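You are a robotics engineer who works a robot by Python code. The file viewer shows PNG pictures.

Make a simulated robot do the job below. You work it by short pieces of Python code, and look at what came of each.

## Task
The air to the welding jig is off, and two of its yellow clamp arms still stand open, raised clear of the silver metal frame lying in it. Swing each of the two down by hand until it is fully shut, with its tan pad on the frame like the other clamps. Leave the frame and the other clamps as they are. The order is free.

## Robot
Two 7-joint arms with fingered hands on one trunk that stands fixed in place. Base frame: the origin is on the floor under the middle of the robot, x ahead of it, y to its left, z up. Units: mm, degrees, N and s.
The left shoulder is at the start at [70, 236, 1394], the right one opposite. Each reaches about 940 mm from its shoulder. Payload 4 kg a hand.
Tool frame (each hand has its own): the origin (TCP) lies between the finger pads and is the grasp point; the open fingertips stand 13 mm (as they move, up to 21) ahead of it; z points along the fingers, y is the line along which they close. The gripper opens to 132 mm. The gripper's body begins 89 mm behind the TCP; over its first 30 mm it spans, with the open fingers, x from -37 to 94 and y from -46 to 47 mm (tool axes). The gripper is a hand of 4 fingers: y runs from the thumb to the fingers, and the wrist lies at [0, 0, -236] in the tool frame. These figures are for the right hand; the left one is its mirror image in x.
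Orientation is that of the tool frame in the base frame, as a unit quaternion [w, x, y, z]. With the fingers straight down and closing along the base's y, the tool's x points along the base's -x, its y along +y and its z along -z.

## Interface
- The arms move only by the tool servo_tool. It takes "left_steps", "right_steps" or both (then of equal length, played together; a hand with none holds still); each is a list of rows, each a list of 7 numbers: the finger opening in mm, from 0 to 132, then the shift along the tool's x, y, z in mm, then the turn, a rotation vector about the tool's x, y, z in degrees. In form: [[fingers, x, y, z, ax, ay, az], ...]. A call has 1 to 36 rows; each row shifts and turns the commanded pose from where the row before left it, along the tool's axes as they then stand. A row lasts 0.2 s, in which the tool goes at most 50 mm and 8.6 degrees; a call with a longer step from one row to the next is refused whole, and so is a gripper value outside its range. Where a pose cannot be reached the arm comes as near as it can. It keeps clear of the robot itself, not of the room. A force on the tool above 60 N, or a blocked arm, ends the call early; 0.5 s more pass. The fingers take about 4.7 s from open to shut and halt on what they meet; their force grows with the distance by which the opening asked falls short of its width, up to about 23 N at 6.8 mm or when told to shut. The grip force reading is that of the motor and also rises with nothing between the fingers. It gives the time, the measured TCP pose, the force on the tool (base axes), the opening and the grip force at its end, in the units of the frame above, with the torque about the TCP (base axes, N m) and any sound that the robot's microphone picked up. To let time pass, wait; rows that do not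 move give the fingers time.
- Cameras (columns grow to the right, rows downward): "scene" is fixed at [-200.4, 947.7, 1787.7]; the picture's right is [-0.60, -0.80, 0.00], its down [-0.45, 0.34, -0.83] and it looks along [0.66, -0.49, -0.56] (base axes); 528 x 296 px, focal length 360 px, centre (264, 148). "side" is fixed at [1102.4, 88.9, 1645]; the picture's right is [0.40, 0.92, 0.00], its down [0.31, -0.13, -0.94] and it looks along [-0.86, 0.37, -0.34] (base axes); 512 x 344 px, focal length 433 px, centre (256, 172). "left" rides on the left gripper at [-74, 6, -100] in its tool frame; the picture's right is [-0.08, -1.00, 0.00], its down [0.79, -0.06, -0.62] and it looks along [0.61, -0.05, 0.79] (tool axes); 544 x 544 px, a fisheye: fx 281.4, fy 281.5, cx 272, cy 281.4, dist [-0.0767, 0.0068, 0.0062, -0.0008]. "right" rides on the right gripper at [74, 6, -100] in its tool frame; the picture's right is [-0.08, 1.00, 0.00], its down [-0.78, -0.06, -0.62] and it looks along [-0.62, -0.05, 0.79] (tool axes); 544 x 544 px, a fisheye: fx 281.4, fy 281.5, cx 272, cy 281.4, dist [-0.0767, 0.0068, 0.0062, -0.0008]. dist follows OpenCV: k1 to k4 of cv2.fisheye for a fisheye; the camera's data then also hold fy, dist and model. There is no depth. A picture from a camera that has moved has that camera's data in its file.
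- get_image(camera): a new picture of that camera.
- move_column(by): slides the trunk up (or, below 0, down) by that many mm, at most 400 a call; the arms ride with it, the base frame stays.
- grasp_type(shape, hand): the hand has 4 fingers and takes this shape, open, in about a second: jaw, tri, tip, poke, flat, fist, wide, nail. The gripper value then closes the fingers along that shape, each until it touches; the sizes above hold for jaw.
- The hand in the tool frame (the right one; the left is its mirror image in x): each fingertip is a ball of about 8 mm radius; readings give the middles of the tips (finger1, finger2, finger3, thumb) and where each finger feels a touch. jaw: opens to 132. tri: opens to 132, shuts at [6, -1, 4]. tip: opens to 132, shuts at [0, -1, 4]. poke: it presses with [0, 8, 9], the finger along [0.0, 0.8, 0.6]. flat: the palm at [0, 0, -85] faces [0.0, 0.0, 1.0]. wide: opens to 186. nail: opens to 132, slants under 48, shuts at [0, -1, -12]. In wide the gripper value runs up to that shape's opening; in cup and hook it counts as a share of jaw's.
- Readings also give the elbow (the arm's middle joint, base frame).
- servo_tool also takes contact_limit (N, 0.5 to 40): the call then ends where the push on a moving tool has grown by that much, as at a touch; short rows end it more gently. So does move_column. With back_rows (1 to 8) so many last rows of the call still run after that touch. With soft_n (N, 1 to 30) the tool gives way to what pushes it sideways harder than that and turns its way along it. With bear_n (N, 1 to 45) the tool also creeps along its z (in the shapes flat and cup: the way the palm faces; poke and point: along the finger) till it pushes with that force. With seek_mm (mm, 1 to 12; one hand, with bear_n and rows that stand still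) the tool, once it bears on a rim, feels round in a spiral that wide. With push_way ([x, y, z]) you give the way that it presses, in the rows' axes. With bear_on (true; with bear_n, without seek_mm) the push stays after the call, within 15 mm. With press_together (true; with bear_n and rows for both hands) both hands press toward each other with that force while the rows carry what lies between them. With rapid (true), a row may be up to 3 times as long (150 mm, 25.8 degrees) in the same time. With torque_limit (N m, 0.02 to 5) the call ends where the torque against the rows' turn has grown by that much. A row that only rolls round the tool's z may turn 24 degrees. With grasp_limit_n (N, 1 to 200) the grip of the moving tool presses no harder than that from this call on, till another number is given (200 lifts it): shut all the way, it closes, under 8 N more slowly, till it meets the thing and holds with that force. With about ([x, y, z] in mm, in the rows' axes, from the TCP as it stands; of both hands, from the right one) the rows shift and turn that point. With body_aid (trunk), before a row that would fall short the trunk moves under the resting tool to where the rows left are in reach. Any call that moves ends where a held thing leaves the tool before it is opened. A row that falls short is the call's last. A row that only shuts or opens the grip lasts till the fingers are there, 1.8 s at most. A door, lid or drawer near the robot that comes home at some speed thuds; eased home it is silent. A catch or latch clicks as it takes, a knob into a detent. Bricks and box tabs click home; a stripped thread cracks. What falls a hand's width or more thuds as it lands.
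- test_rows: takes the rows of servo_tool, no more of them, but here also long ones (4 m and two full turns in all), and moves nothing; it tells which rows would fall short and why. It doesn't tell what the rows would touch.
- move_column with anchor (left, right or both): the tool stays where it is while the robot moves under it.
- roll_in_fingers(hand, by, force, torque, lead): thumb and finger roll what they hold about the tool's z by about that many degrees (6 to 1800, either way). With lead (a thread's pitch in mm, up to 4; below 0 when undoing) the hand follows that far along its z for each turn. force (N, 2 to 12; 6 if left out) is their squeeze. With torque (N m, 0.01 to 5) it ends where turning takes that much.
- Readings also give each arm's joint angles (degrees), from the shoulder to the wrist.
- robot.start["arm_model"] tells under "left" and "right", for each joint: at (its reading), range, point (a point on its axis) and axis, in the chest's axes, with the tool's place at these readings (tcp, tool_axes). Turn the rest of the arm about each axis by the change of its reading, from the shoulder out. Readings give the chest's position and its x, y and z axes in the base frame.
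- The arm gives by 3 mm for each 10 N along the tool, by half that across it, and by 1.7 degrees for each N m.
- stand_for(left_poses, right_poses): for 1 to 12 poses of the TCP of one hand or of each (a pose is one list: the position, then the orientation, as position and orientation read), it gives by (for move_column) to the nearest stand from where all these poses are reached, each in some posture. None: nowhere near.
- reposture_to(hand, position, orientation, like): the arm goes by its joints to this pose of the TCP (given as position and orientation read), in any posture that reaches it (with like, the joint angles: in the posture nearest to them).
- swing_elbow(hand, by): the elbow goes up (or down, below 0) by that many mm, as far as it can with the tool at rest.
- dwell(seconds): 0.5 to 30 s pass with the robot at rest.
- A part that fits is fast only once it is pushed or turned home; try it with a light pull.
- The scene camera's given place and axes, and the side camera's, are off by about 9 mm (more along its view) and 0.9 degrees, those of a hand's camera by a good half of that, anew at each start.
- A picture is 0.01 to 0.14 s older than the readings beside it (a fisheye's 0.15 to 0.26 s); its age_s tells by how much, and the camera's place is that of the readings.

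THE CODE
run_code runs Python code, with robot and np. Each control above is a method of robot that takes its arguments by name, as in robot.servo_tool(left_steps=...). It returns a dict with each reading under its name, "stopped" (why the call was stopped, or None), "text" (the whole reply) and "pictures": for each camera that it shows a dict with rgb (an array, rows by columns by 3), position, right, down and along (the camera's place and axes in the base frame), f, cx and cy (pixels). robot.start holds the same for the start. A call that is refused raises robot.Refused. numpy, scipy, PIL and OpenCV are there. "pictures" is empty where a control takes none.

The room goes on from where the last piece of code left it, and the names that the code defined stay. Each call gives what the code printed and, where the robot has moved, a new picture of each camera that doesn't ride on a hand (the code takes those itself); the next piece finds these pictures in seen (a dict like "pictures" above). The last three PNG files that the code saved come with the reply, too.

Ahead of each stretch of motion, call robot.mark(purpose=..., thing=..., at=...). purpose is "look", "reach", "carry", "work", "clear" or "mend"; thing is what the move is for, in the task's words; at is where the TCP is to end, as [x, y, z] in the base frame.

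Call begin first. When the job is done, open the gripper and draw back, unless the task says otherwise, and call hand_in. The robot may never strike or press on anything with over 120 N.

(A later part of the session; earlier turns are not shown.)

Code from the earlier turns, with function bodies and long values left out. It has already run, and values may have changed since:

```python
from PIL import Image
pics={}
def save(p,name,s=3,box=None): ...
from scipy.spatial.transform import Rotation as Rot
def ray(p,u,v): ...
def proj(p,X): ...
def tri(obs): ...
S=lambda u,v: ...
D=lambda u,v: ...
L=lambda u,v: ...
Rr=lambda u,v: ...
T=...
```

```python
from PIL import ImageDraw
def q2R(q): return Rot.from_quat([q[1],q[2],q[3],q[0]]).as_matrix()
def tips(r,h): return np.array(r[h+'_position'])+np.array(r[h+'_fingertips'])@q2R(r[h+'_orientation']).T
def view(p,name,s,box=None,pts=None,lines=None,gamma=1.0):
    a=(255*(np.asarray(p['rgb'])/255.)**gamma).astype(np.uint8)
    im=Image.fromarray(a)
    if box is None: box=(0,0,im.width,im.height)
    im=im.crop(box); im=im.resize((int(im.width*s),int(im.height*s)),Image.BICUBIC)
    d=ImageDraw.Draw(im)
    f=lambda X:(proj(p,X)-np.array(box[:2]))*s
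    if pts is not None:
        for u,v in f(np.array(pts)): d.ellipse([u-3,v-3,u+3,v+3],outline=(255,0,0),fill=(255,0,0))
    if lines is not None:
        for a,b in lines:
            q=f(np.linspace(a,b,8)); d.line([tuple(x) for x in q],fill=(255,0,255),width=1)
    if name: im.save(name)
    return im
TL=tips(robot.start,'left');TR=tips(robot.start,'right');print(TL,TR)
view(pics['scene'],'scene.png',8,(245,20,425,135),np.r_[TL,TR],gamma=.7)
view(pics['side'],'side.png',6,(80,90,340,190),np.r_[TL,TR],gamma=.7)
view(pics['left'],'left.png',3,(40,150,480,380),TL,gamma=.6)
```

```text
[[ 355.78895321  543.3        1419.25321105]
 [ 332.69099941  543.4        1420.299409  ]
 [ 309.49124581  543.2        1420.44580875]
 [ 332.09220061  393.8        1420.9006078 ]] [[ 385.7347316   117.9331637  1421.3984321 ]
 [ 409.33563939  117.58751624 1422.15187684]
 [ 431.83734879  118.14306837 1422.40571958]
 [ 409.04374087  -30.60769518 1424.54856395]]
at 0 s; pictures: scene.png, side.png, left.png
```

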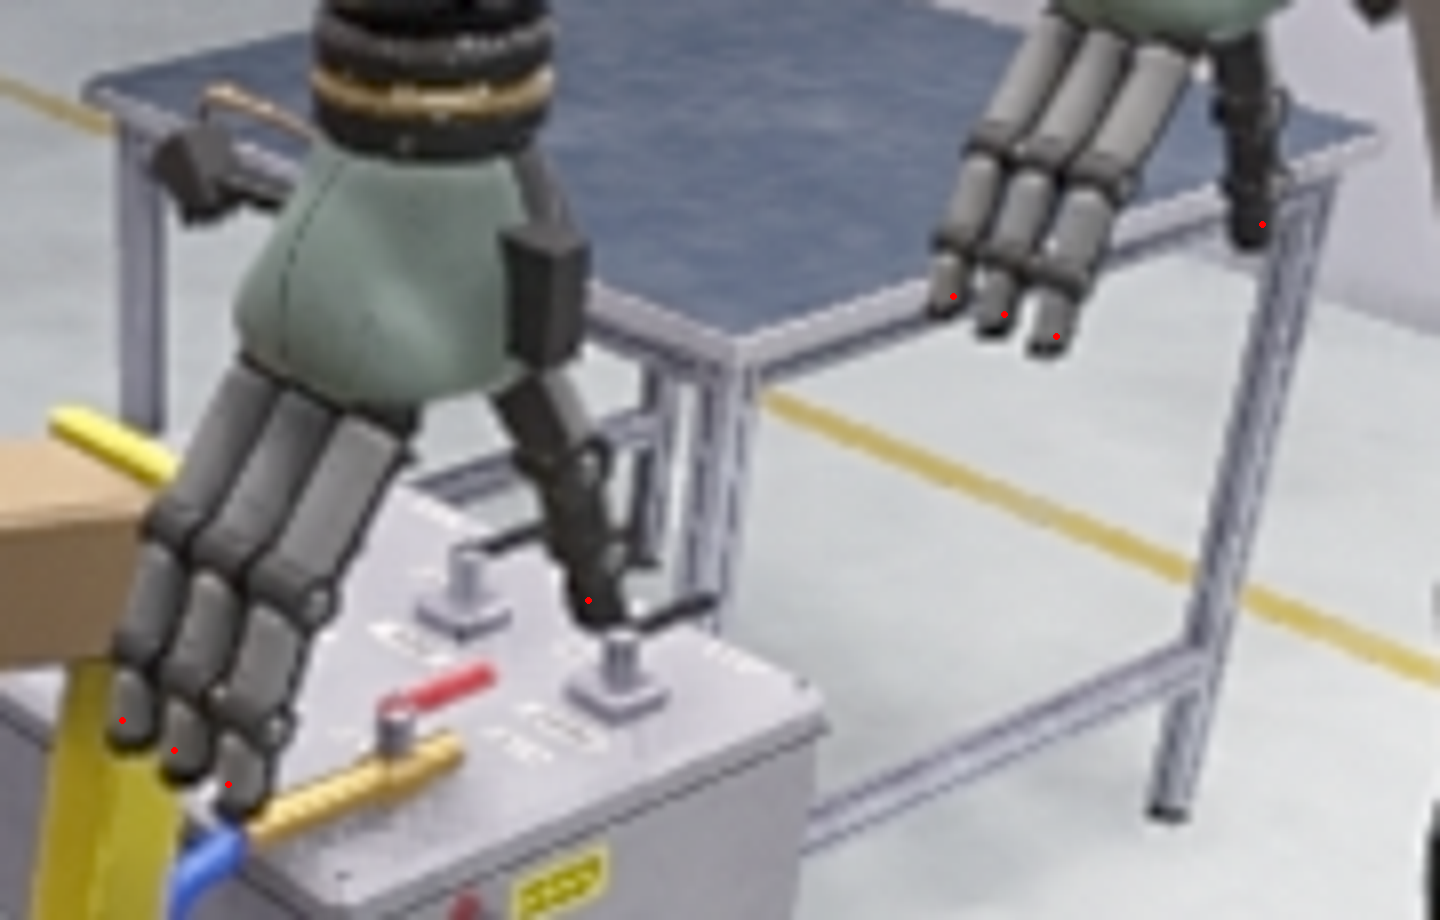

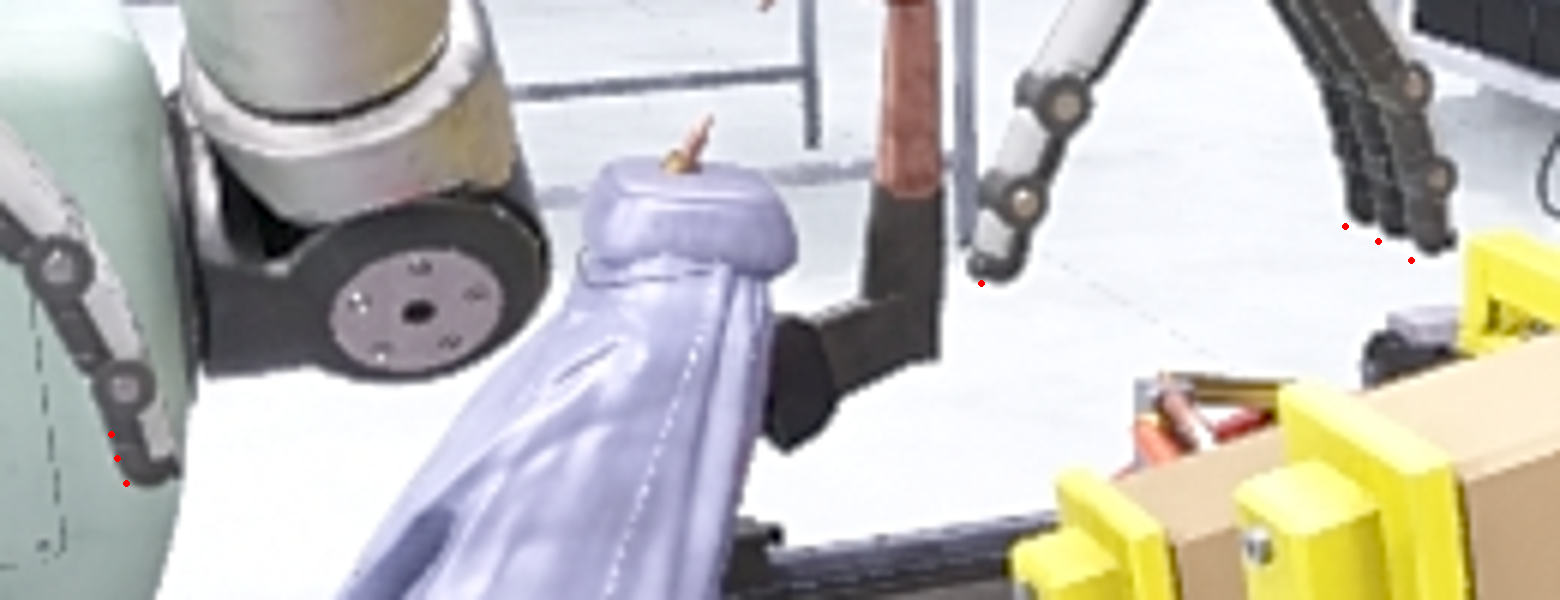

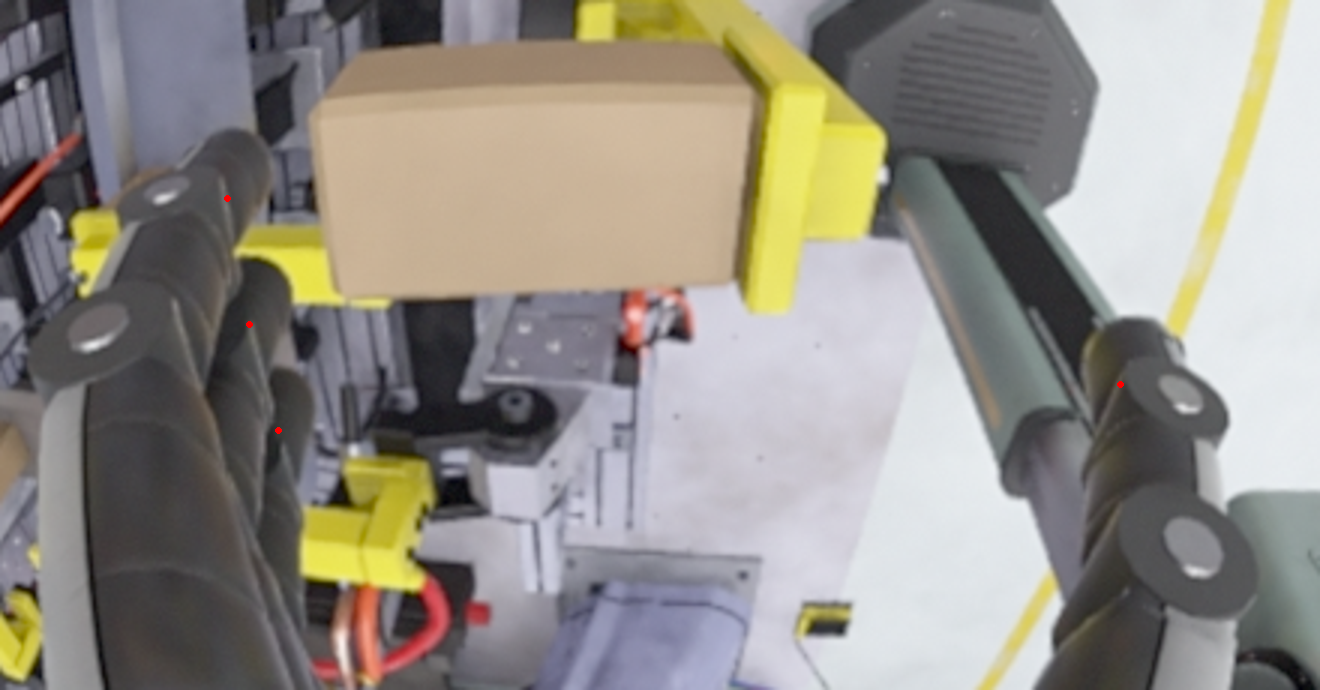

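```python
from scipy.optimize import least_squares
# obs helpers -> (camera key,u,v)
S=lambda u,v:('scene',170+u/7,60+v/7)
D=lambda u,v:('side',230+u/6,110+v/6)
L=lambda u,v:('left',100+u/5,v/5)
Rr=lambda u,v:('right',u/2,v/2)
S2=lambda u,v:('scene',245+u/8,20+v/8)
D2=lambda u,v:('side',80+u/6,90+v/6)
L2=lambda u,v:('left',40+u/3,150+v/3)
known=[(TL[0],S2(133,727)),(TL[1],S2(186,759)),(TL[2],S2(241,794)),(TL[3],S2(598,606)),
(TR[0],S2(1049,338)),(TR[1],S2(995,318)),(TR[2],S2(946,299)),(TR[3],S2(1250,230)),
(TL[0],D2(1430,236)),(TL[1],D2(1394,219)),(TL[2],D2(1362,205)),(TL[3],D2(1000,260)),(TR[2],D2(146,462)),
(TL[0],L2(228,172)),(TL[1],L2(250,298)),(TL[2],L2(278,402)),(TL[3],L2(1125,360))]
# clamp model: t along hinge (+x), u forward (closed), w up (closed)
P0=dict(yaw=0,bw=16,pw=34,hub=42,fw=18)
for c,(x,y,z,th,ue,wt,wp) in dict(A=(315,550,1050,97,270,95,-50),B=(520,545,1100,97,320,95,-110)).items():
    P0.update({c+'x':x,c+'y':y,c+'z':z,c+'th':th,c+'ue':ue,c+'wt':wt,c+'wb':wt-26,c+'wq':wt-38,c+'wp':wp,c+'uh':50,c+'ub':70,
      c+'pu1':ue+10,c+'pu0':ue-55,c+'du1':ue+5,c+'du0':ue-48,c+'dw':30,c+'fu':110,c+'fw0':15,c+'fw1':30})
def cp(P,c,t,u,w,th=None):
    th=P[c+'th'] if th is None else th
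    return np.array([P[c+'x'],P[c+'y'],P[c+'z']])+Rot.from_euler('xz',[th,P['yaw']],degrees=True).apply([t,u,w])
def val(P,c,s):
    if not isinstance(s,str): return s
    sg=-1 if s[0]=='-' else 1; s=s.lstrip('-')
    return sg*(P[c+s] if c+s in P else P[s])
M=[
('B','dw','du1','wp',[S(160,148),D(1085,182)]),
('B','-dw','du1','wp',[S(255,214),D(935,122)]),
('B','dw','du0','wp',[S(153,280),D(1085,340)]),
('B','-dw','du0','wp',[S(243,352)]),
('B','pw','pu1','wq',[S(568,85),D(553,343)]),
('B','pw','pu1','wb',[S(592,75),D(513,356)]),
('B','-pw','pu1','wb',[D(380,268)]),
('B','pw','pu0','wq',[D(577,560)]),
('B','pw','pu0','wb',[D(537,575)]),
('B','bw','ue','wt',[D(402,415)]),
('B','-bw','ue','wt',[D(335,368)]),
('B','bw','ue','wb',[D(478,388)]),
('B','-bw','ue','wb',[D(412,338)]),
('B','bw','uh','wt',[D(505,1192),Rr(957,452)]),
('B','-bw','uh','wt',[D(440,1130),L(1015,214),Rr(962,420)]),
('B','bw','ub','wt',[D(497,1118)]),
('B','bw','ub','wb',[D(582,1080)]),
('B','-bw','ub','wb',[L(918,175),S(585,705)]),
('B','fw','fu','fw0',[S(430,630),D(738,925),L(706,12)]),
('B','-fw','fu','fw0',[S(478,675),D(668,865),L(692,135)]),
('B','fw','fu','fw1',[S(460,620),D(695,945),L(775,12)]),
('B','-fw','fu','fw1',[D(628,880),L(765,135)]),
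('B','hub',0,0,[D(918,1255)]),
('B','-hub',0,0,[S(425,990),L(560,312)]),
('A','dw','du1','wp',[S(620,648),L(228,922)]),
('A','-dw','du1','wp',[S(738,735),L(262,1248)]),
('A','dw','du0','wp',[S(604,772),L(298,838)]),
('A','-dw','du0','wp',[S(720,864)]),
('A','pw','pu1','wq',[S(890,545),D(260,403),L(992,895)]),
('A','pw','pu1','wb',[S(918,535),D(232,412),L(1077,897)]),
('A','-pw','pu1','wb',[S(1058,628),D(158,357),L(1022,1273)]),
('A','-pw','pu1','wq',[S(1028,642),L(948,1273)]),
('A','pw','pu0','wq',[D(290,577),L(905,797)]),
('A','pw','pu0','wb',[D(260,588)]),
('A','bw','ue','wt',[D(152,465),L(1178,965)]),
('A','-bw','ue','wt',[D(112,430),L(1145,1147)]),
('A','bw','ue','wb',[D(215,445),L(1068,958)]),
('A','bw','uh','wt',[D(242,960),Rr(962,248),L(920,730)]),
('A','-bw','uh','wt',[D(200,918),S(945,1120),Rr(965,212)]),
('A','bw','ub','wt',[D(235,900)]),
('A','bw','ub','wb',[D(305,877)]),
('A','-bw','ub','wb',[S(897,1090)]),
('A','fw','fu','fw0',[S(750,995),L(668,757)]),
('A','fw','fu','fw1',[S(785,983),L(725,757)]),
('A','-fw','fu','fw1',[S(842,1035),D(330,733)]),
('A','-fw','fu','fw0',[S(808,1050),D(358,720)]),
('A','hub',0,0,[D(375,942),L(575,608)]),
('A','-hub',0,0,[S(748,1408)]),
]
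def adj(p,v):
    q=dict(p);R=Rot.from_rotvec(np.radians(v[3:])).as_matrix()
    q['position']=p['position']+v[:3]
    for k in['right','down','along']: q[k]=R@p[k]
    return q
cams=['scene','side','left','right'];keys=list(P0)
def unpack(x):
    return dict(zip(keys,x[24:])),{c:adj(pics[c],x[6*i:6*i+6]) for i,c in enumerate(cams)}
def res(x,verbose=False):
    P,C=unpack(x);r=[]
    for X,(c,u,v) in known:
        e=proj(C[c],X)[0]-[u,v]; r+=list(e/(2.5 if c=='left' else .7))
        if verbose: print('k',c,e.round(1))
    for cl,t,u_,w,obs in M:
        X=cp(P,cl,val(P,cl,t),val(P,cl,u_),val(P,cl,w))
        for c,u,v in obs:
            e=proj(C[c],X)[0]-[u,v]; r+=list(e/(1.2 if c in('left','right') else .7))
            if verbose and np.abs(e).max()>1.5: print(cl,t,u_,w,c,e.round(1))
    for i,c in enumerate(cams):
        k=1 if i<2 else .55
        r+=list(x[6*i:6*i+3]/(7*k))+list(x[6*i+3:6*i+6]/(.6*k))
    r+=list((x[24:]-x0[24:])/100)
    return np.array(r)
x0=np.r_[np.zeros(24),[P0[k] for k in keys]]
sol=least_squares(res,x0,loss='soft_l1'); P,C=unpack(sol.x);res(sol.x,True)
print(sol.x[:24].reshape(4,6).round(2)); print({k:round(float(v),1) for k,v in P.items()})
def boxl(P,c,t,u,w,th=None):
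    t=val(P,c,t);u=[val(P,c,a) for a in u];w=[val(P,c,a) for a in w]
    V={(i,j,k):cp(P,c,[-t,t][i],u[j],w[k],th) for i in(0,1) for j in(0,1) for k in (0,1)}
    return [(V[a],V[b]) for a in V for b in V if a<b and sum(abs(np.array(a)-b))==1]
def wire(P,c,th=None):
    return boxl(P,c,'bw',('uh','ue'),('wb','wt'),th)+boxl(P,c,'pw',('pu0','pu1'),('wq','wb'),th)+boxl(P,c,'dw',('du0','du1'),('wp','wq'),th)+[(cp(P,c,-P['hub'],0,0),cp(P,c,P['hub'],0,0))]
W=wire(P,'A')+wire(P,'B')+wire(P,'A',0)+wire(P,'B',0)
view(C['scene'],'scene.png',3,lines=W);view(C['side'],'side.png',3,lines=W);view(C['left'],'left.png',2,lines=W)
```

```text
k scene [0.4 0.3]
k scene [0.3 0. ]
k scene [ 0.3 -0.1]
k scene [-0.5  0.1]
k scene [0.2 0.3]
k scene [0.4 0.1]
k scene [0.2 0.2]
k scene [ 0.2 -0.2]
k side [ 0.3 -0.1]
k side [ 0.6 -0.3]
k side [ 0.4 -0.5]
k side [0.  0.1]
k side [0.2 0.1]
k left [ 0.6 -1.2]
k left [ 0.2 -0.6]
k left [0.1 0.9]
k left [1.3 0.6]
B -bw uh wt side [ 1.5 -0.7]
B -bw ub wb left [3.8 0.6]
B -hub 0 0 left [-1.7  0.3]
A -dw du1 wp left [ 2.2 -0.3]
A bw ue wb left [-6.7 -0.1]
A bw ub wb side [-1.8  0.3]
A hub 0 0 side [28.3  7.2]
A -hub 0 0 scene [ 2.1 -7.5]
[[ 3.32 10.78  6.68  0.07  0.11 -0.58]
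 [-3.99 -2.89 -1.09 -0.37 -0.38  0.09]
 [-3.98 -0.46  0.9   0.45  0.29  0.02]
 [-1.91 -0.41  0.83  0.02  0.11  0.07]]
{'yaw': -0.0, 'bw': 18.4, 'pw': 34.8, 'hub': 51.2, 'fw': 18.6, 'Ax': 306.1, 'Ay': 567.4, 'Az': 1066.6, 'Ath': 100.3, 'Aue': 256.4, 'Awt': 109.4, 'Awb': 83.1, 'Awq': 70.1, 'Awp': -48.0, 'Auh': 41.2, 'Aub': 68.4, 'Apu1': 272.6, 'Apu0': 204.3, 'Adu1': 261.4, 'Adu0': 213.2, 'Adw': 30.3, 'Afu': 102.1, 'Afw0': 29.9, 'Afw1': 44.5, 'Bx': 516.2, 'By': 574.0, 'Bz': 1092.0, 'Bth': 100.3, 'Bue': 331.0, 'Bwt': 121.4, 'Bwb': 93.6, 'Bwq': 81.2, 'Bwp': -94.4, 'Buh': 63.2, 'Bub': 93.3, 'Bpu1': 345.3, 'Bpu0': 278.8, 'Bdu1': 335.7, 'Bdu0': 286.1, 'Bdw': 32.8, 'Bfu': 124.6, 'Bfw0': 32.2, 'Bfw1': 47.7}
at 0 s; pictures: scene.png, side.png, left.png
```

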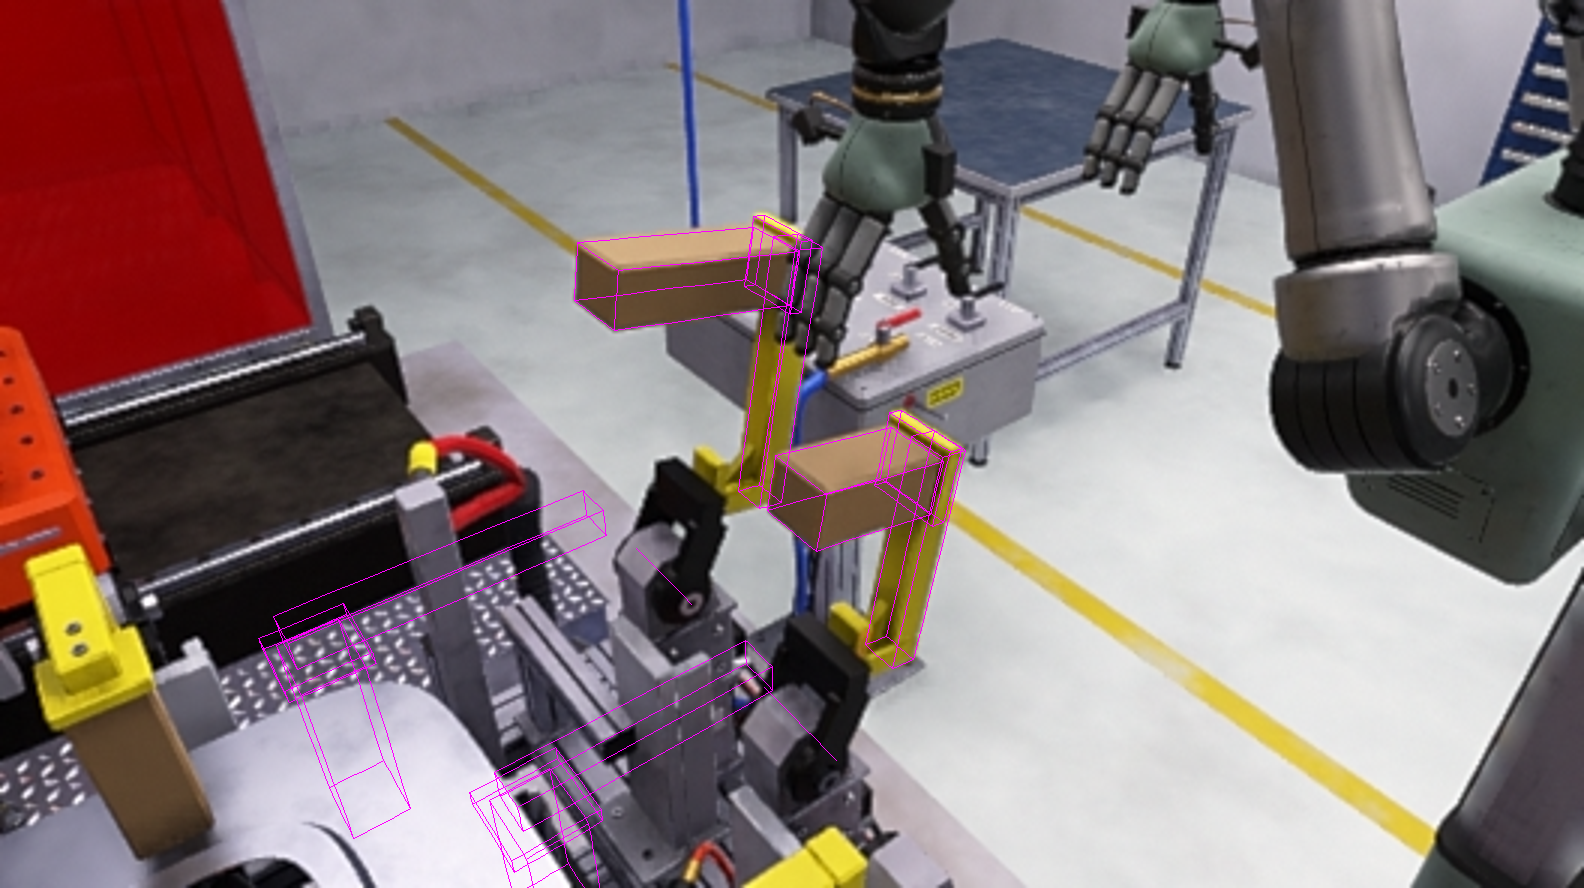

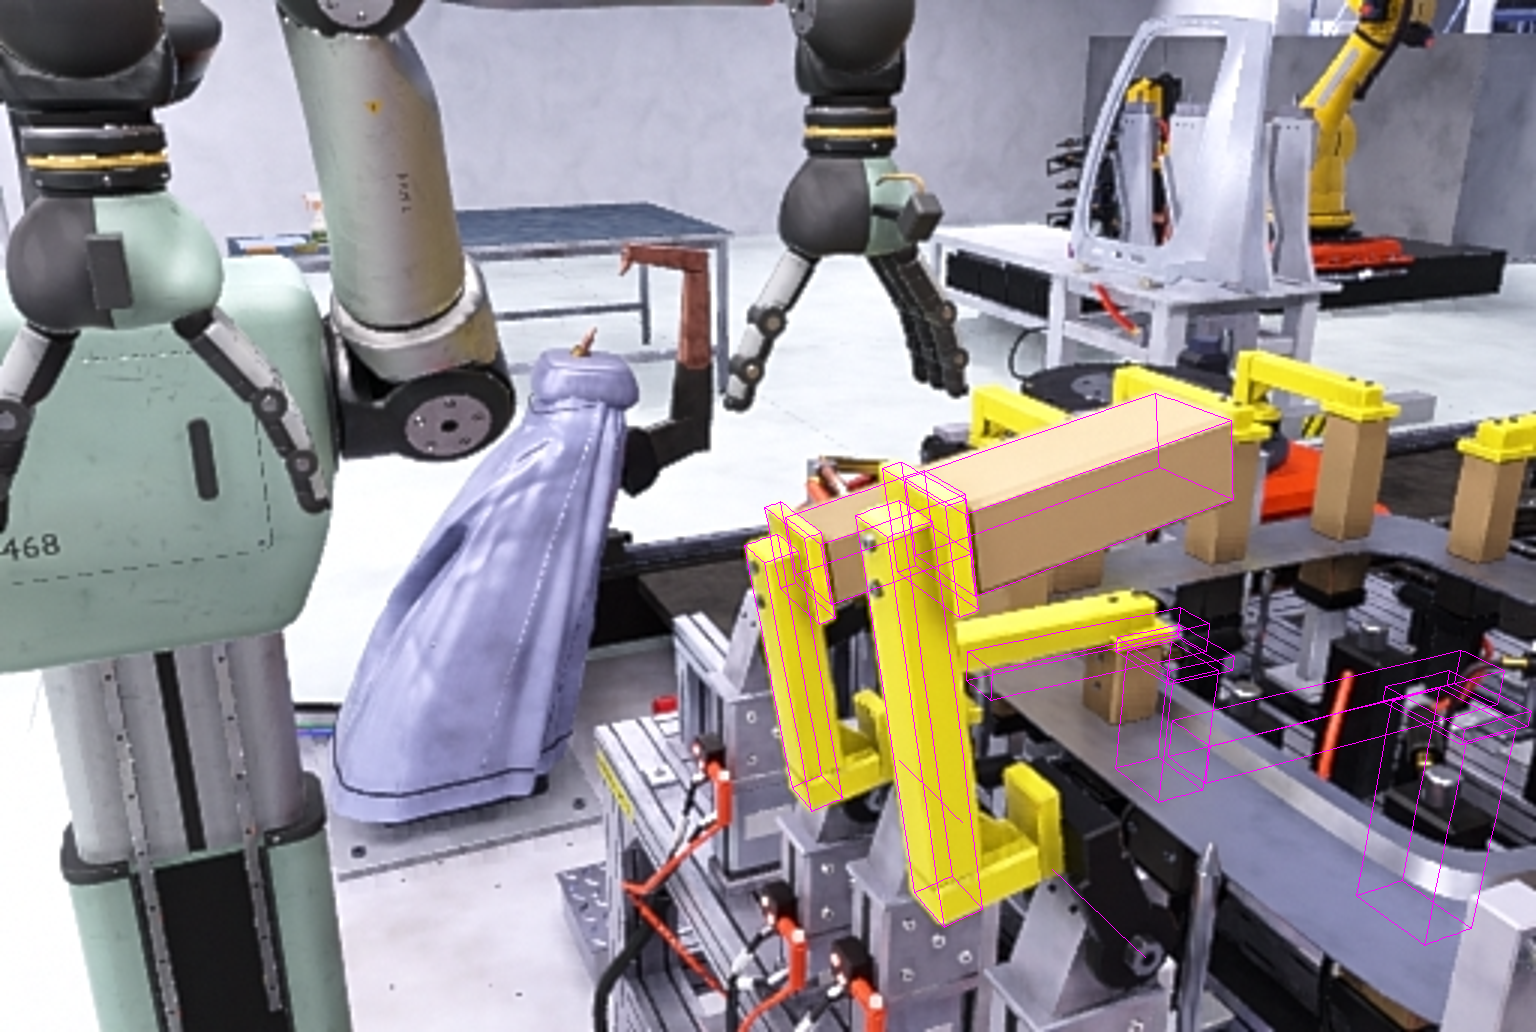

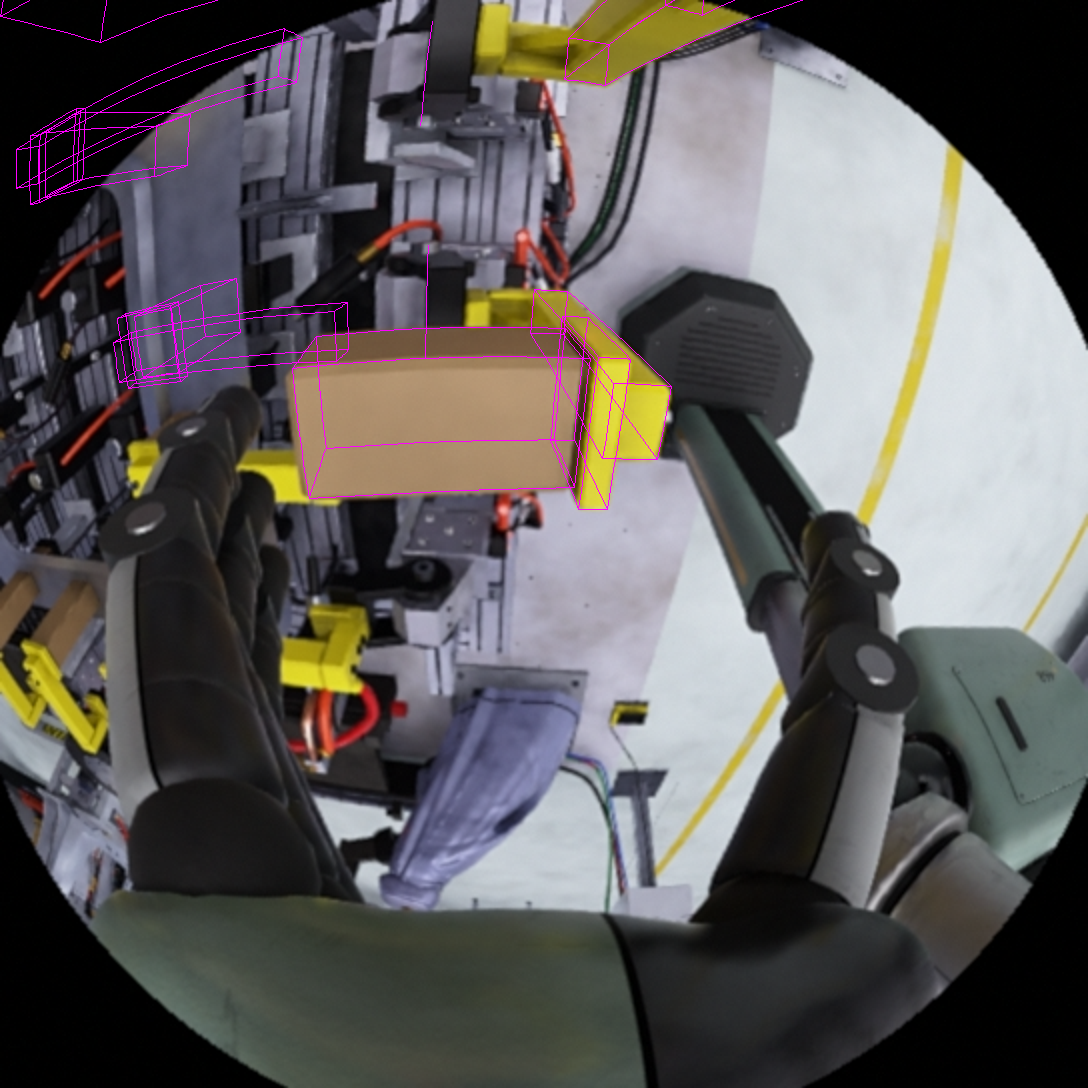

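```python
M=[m for m in M if not (m[0]=='A' and m[1]=='hub') and m[:4]!=('A','bw','ue','wb') and m[:4]!=('B','-bw','ub','wb')]+[('A','hub',0,0,[L(575,608)]),('A','bw','ue','wb',[D(215,445)])]
sol=least_squares(res,sol.x,loss='soft_l1'); P,C=unpack(sol.x)
print(sol.x[:24].reshape(4,6).round(2)); print({k:round(float(v),1) for k,v in P.items()})
for c in 'AB': print(c,'closed pad bottom',cp(P,c,0,(P[c+'du0']+P[c+'du1'])/2,P[c+'wp'],0),'beam end open',cp(P,c,0,P[c+'ue'],P[c+'wt']),'closed',cp(P,c,0,P[c+'ue'],P[c+'wt'],0))
W=wire(P,'A')+wire(P,'B')+wire(P,'A',0)+wire(P,'B',0)
view(C['scene'],'scene.png',3,lines=W);view(C['side'],'side.png',3,lines=W)
def atz(p,u,v,z):
    o,d=ray(p,u,v);return (o+d*(z-o[2])/d[2]).round(0)
print('closed clamp pad bottom',atz(C['side'],230+845/6,110+790/6,997), atz(C['scene'],140/3,858/3,997),atz(C['scene'],212/3,826/3,997))
print('pin',tri([(C['side'],230+1043/6,110+1025/6),(C['left'],100+320/5,497/5)]))
print('post', tri([(C['side'],1470/3,897/3),(C['scene'],408/3,507/3)]))
```

```text
[[ 2.59 10.83  6.96  0.09  0.08 -0.56]
 [-3.66 -2.73 -2.42 -0.4  -0.26  0.09]
 [-4.03 -0.44  1.11  0.41  0.21  0.03]
 [-1.76 -0.68  0.92  0.02  0.11  0.05]]
{'yaw': 0.0, 'bw': 18.6, 'pw': 34.8, 'hub': 50.9, 'fw': 18.6, 'Ax': 306.2, 'Ay': 572.0, 'Az': 1040.1, 'Ath': 100.3, 'Aue': 283.3, 'Awt': 109.5, 'Awb': 82.7, 'Awq': 70.2, 'Awp': -48.1, 'Auh': 68.3, 'Aub': 95.8, 'Apu1': 299.5, 'Apu0': 231.5, 'Adu1': 288.1, 'Adu0': 239.8, 'Adw': 30.3, 'Afu': 128.8, 'Afw0': 29.8, 'Afw1': 44.5, 'Bx': 516.4, 'By': 574.0, 'Bz': 1091.8, 'Bth': 99.9, 'Bue': 330.1, 'Bwt': 122.8, 'Bwb': 96.5, 'Bwq': 83.6, 'Bwp': -92.2, 'Buh': 63.1, 'Bub': 93.8, 'Bpu1': 344.7, 'Bpu0': 278.3, 'Bdu1': 336.3, 'Bdu0': 286.7, 'Bdw': 32.8, 'Bfu': 124.6, 'Bfw0': 33.3, 'Bfw1': 48.8}
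A closed pad bottom [306.13867965 835.96633332 992.08556631] beam end open [ 306.24076446  413.76036596 1299.35017677] closed [ 306.134016    855.25440722 1149.60188479]
B closed pad bottom [516.3054408  885.4714621  999.61735392] beam end open [ 516.42371983  396.28888091 1395.93316433] closed [ 516.30094489  904.06582717 1214.64765026]
closed clamp pad bottom [178. 853. 997.] [ 574. 1059.  997.] [ 570. 1003.  997.]
pin (array([ 428.1,  701.7, 1047.4]), [40.4, 40.4])
post (array([ 665.8,  746.2, 1158.8]), [13.8, 13.8])
at 0 s; pictures: scene.png, side.png
```

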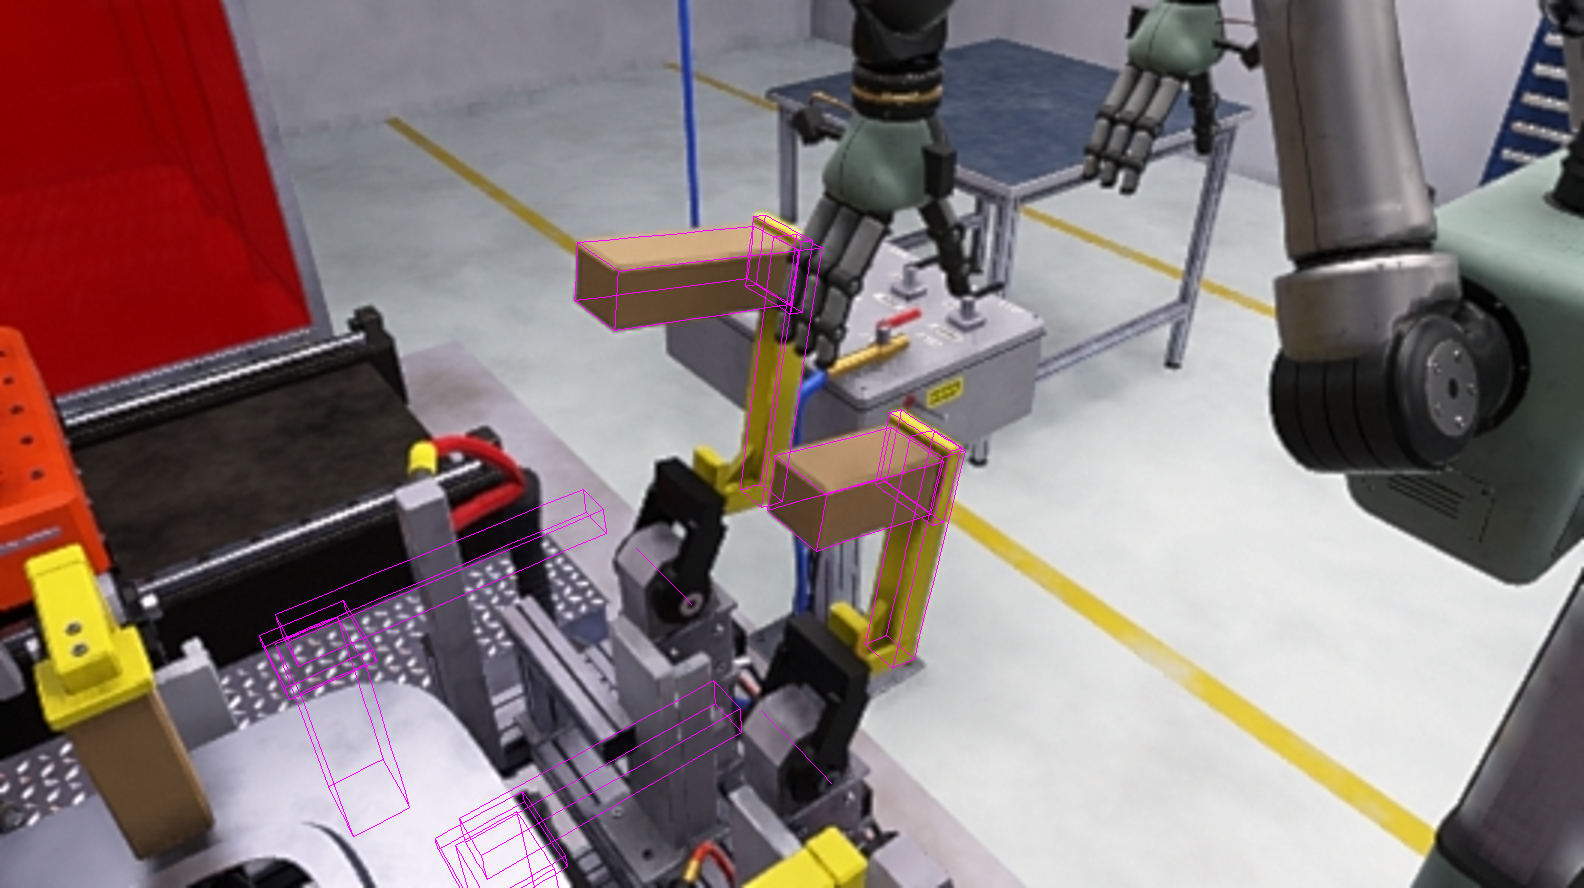

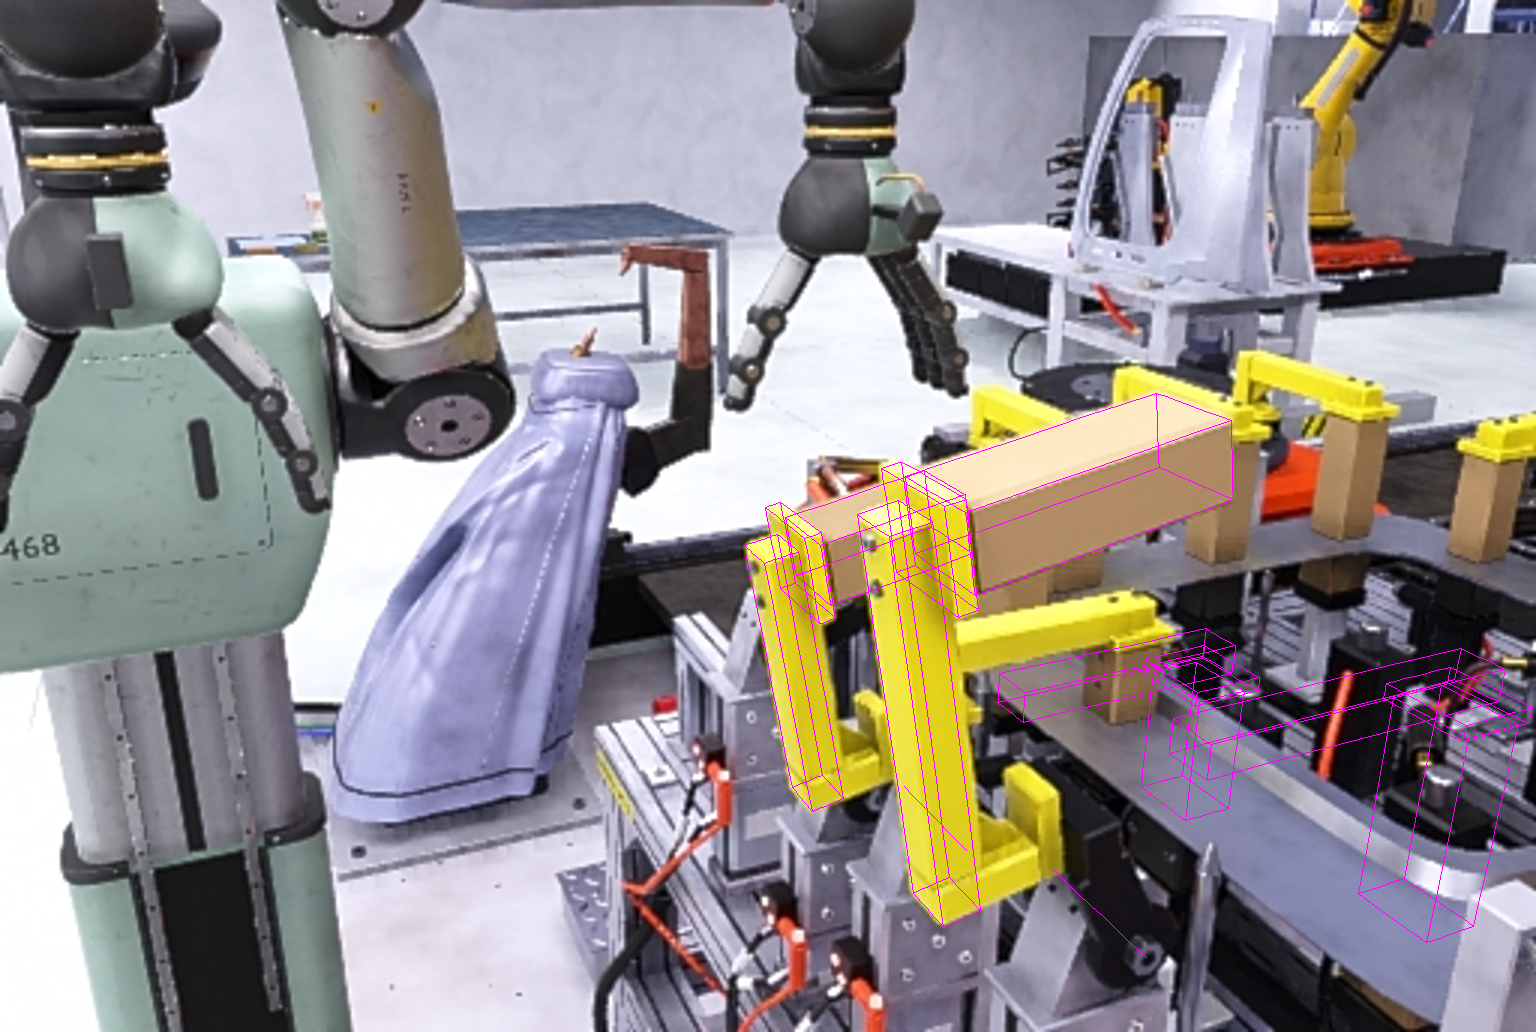

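```python
AM=robot.start['arm_model']['left']
def Rt(a,yaw=0):
    a=np.radians(a); z=np.array([0,np.sin(a),-np.cos(a)]); y=np.array([-1.,0,0]); x=np.cross(y,z)
    return Rot.from_euler('z',yaw,degrees=True).as_matrix()@np.c_[x,y,z]
def R2q(R):
    q=Rot.from_matrix(R).as_quat(); return [q[3],q[0],q[1],q[2]]
def rows_from(p,R,poses):
    rows=[]
    for g,p2,R2 in poses:
        rows.append([float(g)]+list(map(float,R.T@(p2-p)))+list(map(float,Rot.from_matrix(R.T@R2).as_rotvec(degrees=True))));p,R=p2,R2
    return rows
def pose(r): return np.array(r['left_position'],float),q2R(r['left_orientation'])
def gp(c,th,du=-20,dw=0): return cp(P,c,0,P[c+'ue']+du,(P[c+'wt']+P[c+'wb'])/2+dw,th)
def arc(c,a0,a1,n=10):
    out=[]
    for s in np.linspace(0,1,n+1):
        R=Rt(a0+(a1-a0)*s); out.append((60,gp(c,100*(1-s))-4*R[:,2],R))
    return out
p0,R0=pose(robot.start)
for c,a0,a1 in [('A',40,20),('A',55,15),('A',70,10),('A',85,5),('B',50,50),('B',70,45),('B',90,45),('B',70,40),('B',70,55)]:
    A_=arc(c,a0,a1); pre=(60,A_[0][1]-60*A_[0][2][:,2],A_[0][2])
    t=robot.test_rows(left_steps=rows_from(p0,R0,[pre]+A_)); print(c,a0,a1,t['text'])
print(t.keys())
```

```text
A 40 20 left hand would fall short: row 1, 2, 3, 4, 5, 6 (row 1: the arm would meet the robot's body; short by 111.0 mm and 86.0 degrees; another posture of the arm reaches the last pose; with body_aid the robot looks for a place from which the rows are in reach)
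left fingertips at the last pose, as now bent (base frame): [[231.0, 855.0, 1145.0], [231.0, 833.0, 1137.0], [231.0, 812.0, 1129.0], [381.0, 833.0, 1138.0]]
A 55 15 left hand would fall short: row 1, 2, 3, 4, 5, 6 (row 1: the arm would meet the robot's body; short by 130.0 mm and 94.0 degrees; another posture of the arm reaches the last pose; with body_aid the robot looks for a place from which the rows are in reach)
left fingertips at the last pose, as now bent (base frame): [[231.0, 856.0, 1143.0], [231.0, 833.0, 1137.0], [231.0, 811.0, 1131.0], [381.0, 833.0, 1138.0]]
A 70 10 left hand would fall short: row 1, 2, 3, 4, 5, 6, 7 (row 1: the arm would meet the robot's body; short by 152.0 mm and 106.0 degrees; another posture of the arm reaches the last pose; with body_aid the robot looks for a place from which the rows are in reach)
left fingertips at the last pose, as now bent (base frame): [[231.0, 856.0, 1141.0], [231.0, 833.0, 1137.0], [231.0, 811.0, 1133.0], [381.0, 833.0, 1138.0]]
A 85 5 left hand would fall short: row 1, 2, 3, 4, 5, 6, 7, 8 (row 1: the arm would meet the robot's body; short by 167.0 mm and 114.0 degrees; another posture of the arm reaches the last pose; with body_aid the robot looks for a place from which the rows are in reach)
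left fingertips at the last pose, as now bent (base frame): [[231.0, 856.0, 1139.0], [231.0, 833.0, 1137.0], [231.0, 810.0, 1135.0], [381.0, 833.0, 1138.0]]
B 50 50 left hand would fall short: row 1, 2, 3, 4, 5, 6 (row 1: the arm would meet the robot's body; short by 189.0 mm and 90.0 degrees; another posture of the arm reaches the last pose; with body_aid the robot looks for a place from which the rows are in reach)
left fingertips at the last pose, as now bent (base frame): [[441.0, 898.0, 1221.0], [441.0, 883.0, 1203.0], [441.0, 868.0, 1185.0], [591.0, 882.0, 1204.0]]
B 70 45 left hand would fall short: row 1, 2, 3, 4, 5, 6, 7 (row 1: the arm would meet the robot's body; short by 203.0 mm and 100.0 degrees; another posture of the arm reaches the last pose; with body_aid the robot looks for a place from which the rows are in reach)
left fingertips at the last pose, as now bent (base frame): [[441.0, 899.0, 1219.0], [441.0, 882.0, 1203.0], [441.0, 866.0, 1186.0], [591.0, 882.0, 1204.0]]
B 90 45 left hand would fall short: row 1, 2, 3, 4, 5, 6, 7, 8 (row 1: the arm would meet the robot's body; short by 210.0 mm and 112.0 degrees; another posture of the arm reaches the last pose; with body_aid the robot looks for a place from which the rows are in reach)
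left fingertips at the last pose, as now bent (base frame): [[441.0, 899.0, 1219.0], [441.0, 883.0, 1203.0], [441.0, 866.0, 1187.0], [591.0, 882.0, 1204.0]]
B 70 40 left hand would fall short: row 1, 2, 3, 4, 5, 6, 7 (row 1: the arm would meet the robot's body; short by 203.0 mm and 100.0 degrees; another posture of the arm reaches the last pose; with body_aid the robot looks for a place from which the rows are in reach)
left fingertips at the last pose, as now bent (base frame): [[441.0, 900.0, 1218.0], [441.0, 883.0, 1203.0], [441.0, 865.0, 1188.0], [591.0, 882.0, 1204.0]]
B 70 55 left hand would fall short: row 1, 2, 3, 4, 5, 6, 7, 8 (row 1: the arm would meet the robot's body; short by 203.0 mm and 100.0 degrees; another posture of the arm reaches the last pose; with body_aid the robot looks for a place from which the rows are in reach)
left fingertips at the last pose, as now bent (base frame): [[441.0, 896.0, 1222.0], [441.0, 883.0, 1203.0], [441.0, 870.0, 1184.0], [591.0, 882.0, 1204.0]]
dict_keys(['stopped', 'text', 'left hand would fall short', 'left fingertips at the last pose, as now bent (base frame)', 'pictures'])
at 0 s; pictures: scene, side
```

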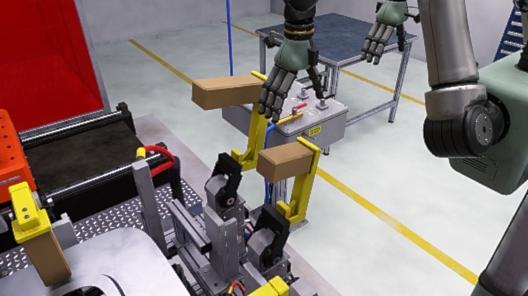

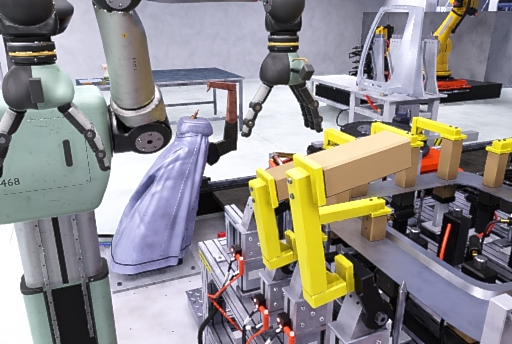

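```python
q0=np.array(AM['at']);QR=np.array(AM['range']);PT=np.array(AM['point']);AX=np.array(AM['axis']);AX/=np.linalg.norm(AX,axis=1)[:,None]
CH=np.array(robot.start['chest position']);CA=np.array(robot.start['chest axes']).T
def rod(a,t):
    K=np.array([[0,-a[2],a[1]],[a[2],0,-a[0]],[-a[1],a[0],0]]);return np.eye(3)+np.sin(t)*K+(1-np.cos(t))*K@K
def fk(q,dz=0):
    R=np.eye(3);t=np.zeros(3);pts=[];axs=[]
    for i in range(7):
        pts.append(R@PT[i]+t);axs.append(R@AX[i])
        Ri=rod(AX[i],np.radians(q[i]-q0[i])); t=t+R@(PT[i]-Ri@PT[i]);R=R@Ri
    pts.append(R@np.array(AM['tcp'])+t)
    return np.array(pts)@CA.T+CH+[0,0,dz],CA@R@np.array(AM['tool_axes']).T,np.array(axs)@CA.T
print(fk(q0)[0].round(0))
def ik(p,R,qs,dz=0,w=.02):
    def f(q):
        pts,Rq,_=fk(q,dz);return np.r_[pts[-1]-p,200*Rot.from_matrix(Rq@R.T).as_rotvec(),w*(q-qs)]
    s=least_squares(f,np.clip(qs,QR[:,0]+.01,QR[:,1]-.01),bounds=(QR[:,0],QR[:,1]),max_nfev=60)
    return s.x,np.linalg.norm(s.fun[:6])
rng=np.random.default_rng(0)
np.set_printoptions(suppress=True,linewidth=200)
def enum(p,R,dz=0,n=25):
    out=[]
    for i in range(n):
        q,e=ik(p,R,rng.uniform(QR[:,0],QR[:,1]),dz,w=.001)
        if e<1 and all(np.abs(q-o).max()>15 for o in out): out.append(q)
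    for q in sorted(out,key=lambda q:q[0]): print('   ',q.round(0),fk(q,dz)[0][3].round(0))
for c,th,a in [('A',100,0),('A',100,25),('A',100,50),('A',0,20),('B',100,0),('B',100,50),('B',0,45)]:
    print(c,th,a);enum(gp(c,th),Rt(a))
```

```text
[[  70.  162. 1393.]
 [  70.  235. 1393.]
 [ 120.  209. 1480.]
 [ 242.  180. 1691.]
 [ 260.  461. 1703.]
 [ 327.  467. 1663.]
 [ 327.  467. 1608.]
 [ 328.  467. 1426.]]
A 100 0
    [ 18. 147. -16. 133. -53.  44. -50.] [  10.  431. 1675.]
    [ 22. 124.  -1. 131. -84.  38. -54.] [  28.  523. 1584.]
    [128. -21.  84. 132.  79.  39. -26.] [ 331.  137. 1602.]
    [141. -22.  97. 133.  63.  42. -28.] [ 284.  135. 1649.]
    [168. -12. 126. 134.  24.  46. -35.] [ 157.  186. 1727.]
A 100 25
    [  3. 136.  18. 143. -84.  28. -33.] [  88.  470. 1650.]
A 100 50
A 0 20
    [-51. 144. -68.  81.  28.  25. -44.] [ 283.  461. 1552.]
    [-21. 130. -47.  82. -23.  26. -79.] [ 165.  514. 1579.]
    [   8.  110.  -34.   74.  -65.    7. -108.] [  81.  568. 1496.]
    [   9.   54.   35.   74.   62. -115.   74.] [ 123.  528. 1211.]
    [  59.   97.  -56.   67.  -84.  -15. -120.] [  66.  583. 1415.]
    [ 88.  33.  80.  69.  80.  -9. -10.] [ 343.  452. 1389.]
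    [129.  36. 112.  81.  29.  25. -44.] [ 283.  461. 1552.]
    [158.  49. 133.  82. -22.  26. -79.] [ 167.  513. 1579.]
B 100 0
    [141.  -9. 117.  82.  84.  52.  27.] [ 298.  210. 1656.]
    [152.  -4. 134.  88.  57.  63.  12.] [ 250.  231. 1691.]
    [158.  -1. 143.  91.  38.  67.   1.] [ 225.  246. 1705.]
B 100 50
B 0 45
    [-62. 146. -33.  52. -21.  28. -56.] [ 327.  445. 1499.]
    [-61. 139. -16.  48. -38.  23. -72.] [ 309.  468. 1493.]
    [ 46.  58.  -0.  53. -18. -83. 161.] [ 225.  528. 1285.]
    [ 47.  52.  -0.  52.  23. -82. 122.] [ 247.  508. 1268.]
    [ 53.  47.  -0.  45.  45. -76. 100.] [ 277.  490. 1277.]
    [  68.   64.  -33.   39.  -55.  -69. -158.] [ 235.  540. 1354.]
    [ 72.  36.  24.  30.  66. -42.  63.] [ 337.  452. 1336.]
    [ 78.  34.  42.  29.  67. -23.  51.] [ 346.  445. 1360.]
    [85. 30. 64. 33. 63. -3. 35.] [ 356.  434. 1381.]
    [98. 25. 97. 47. 41. 21.  4.] [ 368.  411. 1429.]
    [ 104.   58. -117.   29.  -67.  -23. -122.] [ 275.  514. 1431.]
    [106.  26. 115.  52.  21.  28. -16.] [ 363.  410. 1464.]
    [117.  32. 142.  53. -14.  30. -49.] [ 334.  437. 1498.]
at 0 s; pictures: none, as the robot has not moved
```

```python
def interp(a,b,n):
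    g0,pa,Ra=a;g1,pb,Rb=b;rv=Rot.from_matrix(Ra.T@Rb).as_rotvec()
    return [(g0+(g1-g0)*s,pa+(pb-pa)*s,Ra@Rot.from_rotvec(rv*s).as_matrix()) for s in np.linspace(0,1,n+1)[1:]]
for dz in (0,60):
  for c in 'AB':
    for th in (100,80,60,30,0):
        ok=[]
        for a in range(-10,75,5):
            q,e=ik(gp(c,th),Rt(a),np.array([140,0,120,90,50,40,-10.]),dz,w=.001)
            if e<1: ok.append(a)
        print(dz,c,th,ok)
for c,a0,a1 in [('A',10,25),('A',15,25),('A',20,25),('B',10,45),('B',15,45),('B',20,45)]:
    A_=arc(c,a0,a1); pre=(60,A_[0][1]-60*A_[0][2][:,2],A_[0][2])
    t=robot.test_rows(left_steps=rows_from(p0,R0,interp((60,p0,R0),pre,6)+A_)); print(c,a0,a1,t['text'][:200])
```

```text
0 A 100 [-10, -5, 0]
0 A 80 [-10, -5, 0, 5, 10, 15, 20, 25, 30]
0 A 60 [-10, -5, 0, 5, 10, 15, 20, 25, 30, 35, 40, 45, 50, 55, 60, 65, 70]
0 A 30 [-10, -5, 0, 5, 10, 15, 20, 25, 30, 35, 40, 45, 50, 55, 60, 65, 70]
0 A 0 [-10, -5, 0, 5, 10, 15, 20, 25, 30, 35, 40, 45, 50, 55, 60, 65, 70]
0 B 100 [-10, -5, 0, 5, 10, 15, 20, 25]
0 B 80 [-10, -5, 0, 5, 10, 15, 20, 25, 30, 35, 40, 45, 50]
0 B 60 [-5, 0, 5, 10, 15, 20, 25, 30, 35, 40, 45, 50, 55, 60, 65, 70]
0 B 30 [10, 15, 20, 25, 30, 35, 40, 45, 50, 55, 60, 65, 70]
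0 B 0 [30, 35, 40, 45, 50, 55, 60, 65, 70]
60 A 100 [-10, -5, 0]
60 A 80 [-10, -5, 0, 5, 10, 15, 20, 25, 30]
60 A 60 [-10, -5, 0, 5, 10, 15, 20, 25, 30, 35, 40, 45, 50, 55, 60, 65, 70]
60 A 30 [-10, -5, 0, 5, 10, 15, 20, 25, 30, 35, 40, 45, 50, 55, 60, 65, 70]
60 A 0 [-5, 0, 5, 10, 15, 20, 25, 30, 35, 40, 45, 50, 55, 60, 65, 70]
60 B 100 [-10, -5, 0, 5, 10, 15, 20, 25]
60 B 80 [-10, -5, 0, 5, 10, 15, 20, 25, 30, 35, 40, 45, 50]
60 B 60 [-5, 0, 5, 10, 15, 20, 25, 30, 35, 40, 45, 50, 55, 60, 65, 70]
60 B 30 [10, 15, 20, 25, 30, 35, 40, 45, 50, 55, 60, 65, 70]
60 B 0 [30, 35, 40, 45, 50, 55, 60, 65, 70]
A 10 25 left hand would fall short: row 2, 3, 4, 5, 6, 7, 8 (row 2: the arm would meet the robot's body; short by 4.0 mm and 3.0 degrees; another posture of the arm reaches the last pose; with body_aid the ro
A 15 25 left hand would fall short: row 2, 3, 4, 5, 6, 7, 8 (row 2: the arm would meet the robot's body; short by 13.0 mm and 12.0 degrees; another posture of the arm reaches the last pose; with body_aid the 
A 20 25 left hand would fall short: row 2, 3, 4, 5, 6, 7, 8, 9 (row 2: the arm would meet the robot's body; short by 17.0 mm and 16.0 degrees; another posture of the arm reaches the last pose; with body_aid t
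B 10 45 every row is in reach
left fingertips at the last pose, as now bent (base frame): [[441.0, 899.0, 1219.0], [441.0, 882.0, 1203.0], [441.0, 866.0, 1186.0], [591.0, 882.0, 1204.0]]
B 15 45 every row is in reach
left fingertips at the last pose, as now bent (base frame): [[441.0, 899.0, 1219.0], [441.0, 883.0, 1203.0], [441.0, 867.0, 1187.0], [591.0, 882.0, 1204.0]]
B 20 45 left hand would fall short: row 6, 7 (row 6: the arm would meet the robot's body; short by 5.0 mm and 2.0 degrees; another posture of the arm reaches the last pose; with body_aid the robot looks for a
at 0 s; pictures: scene, side
```

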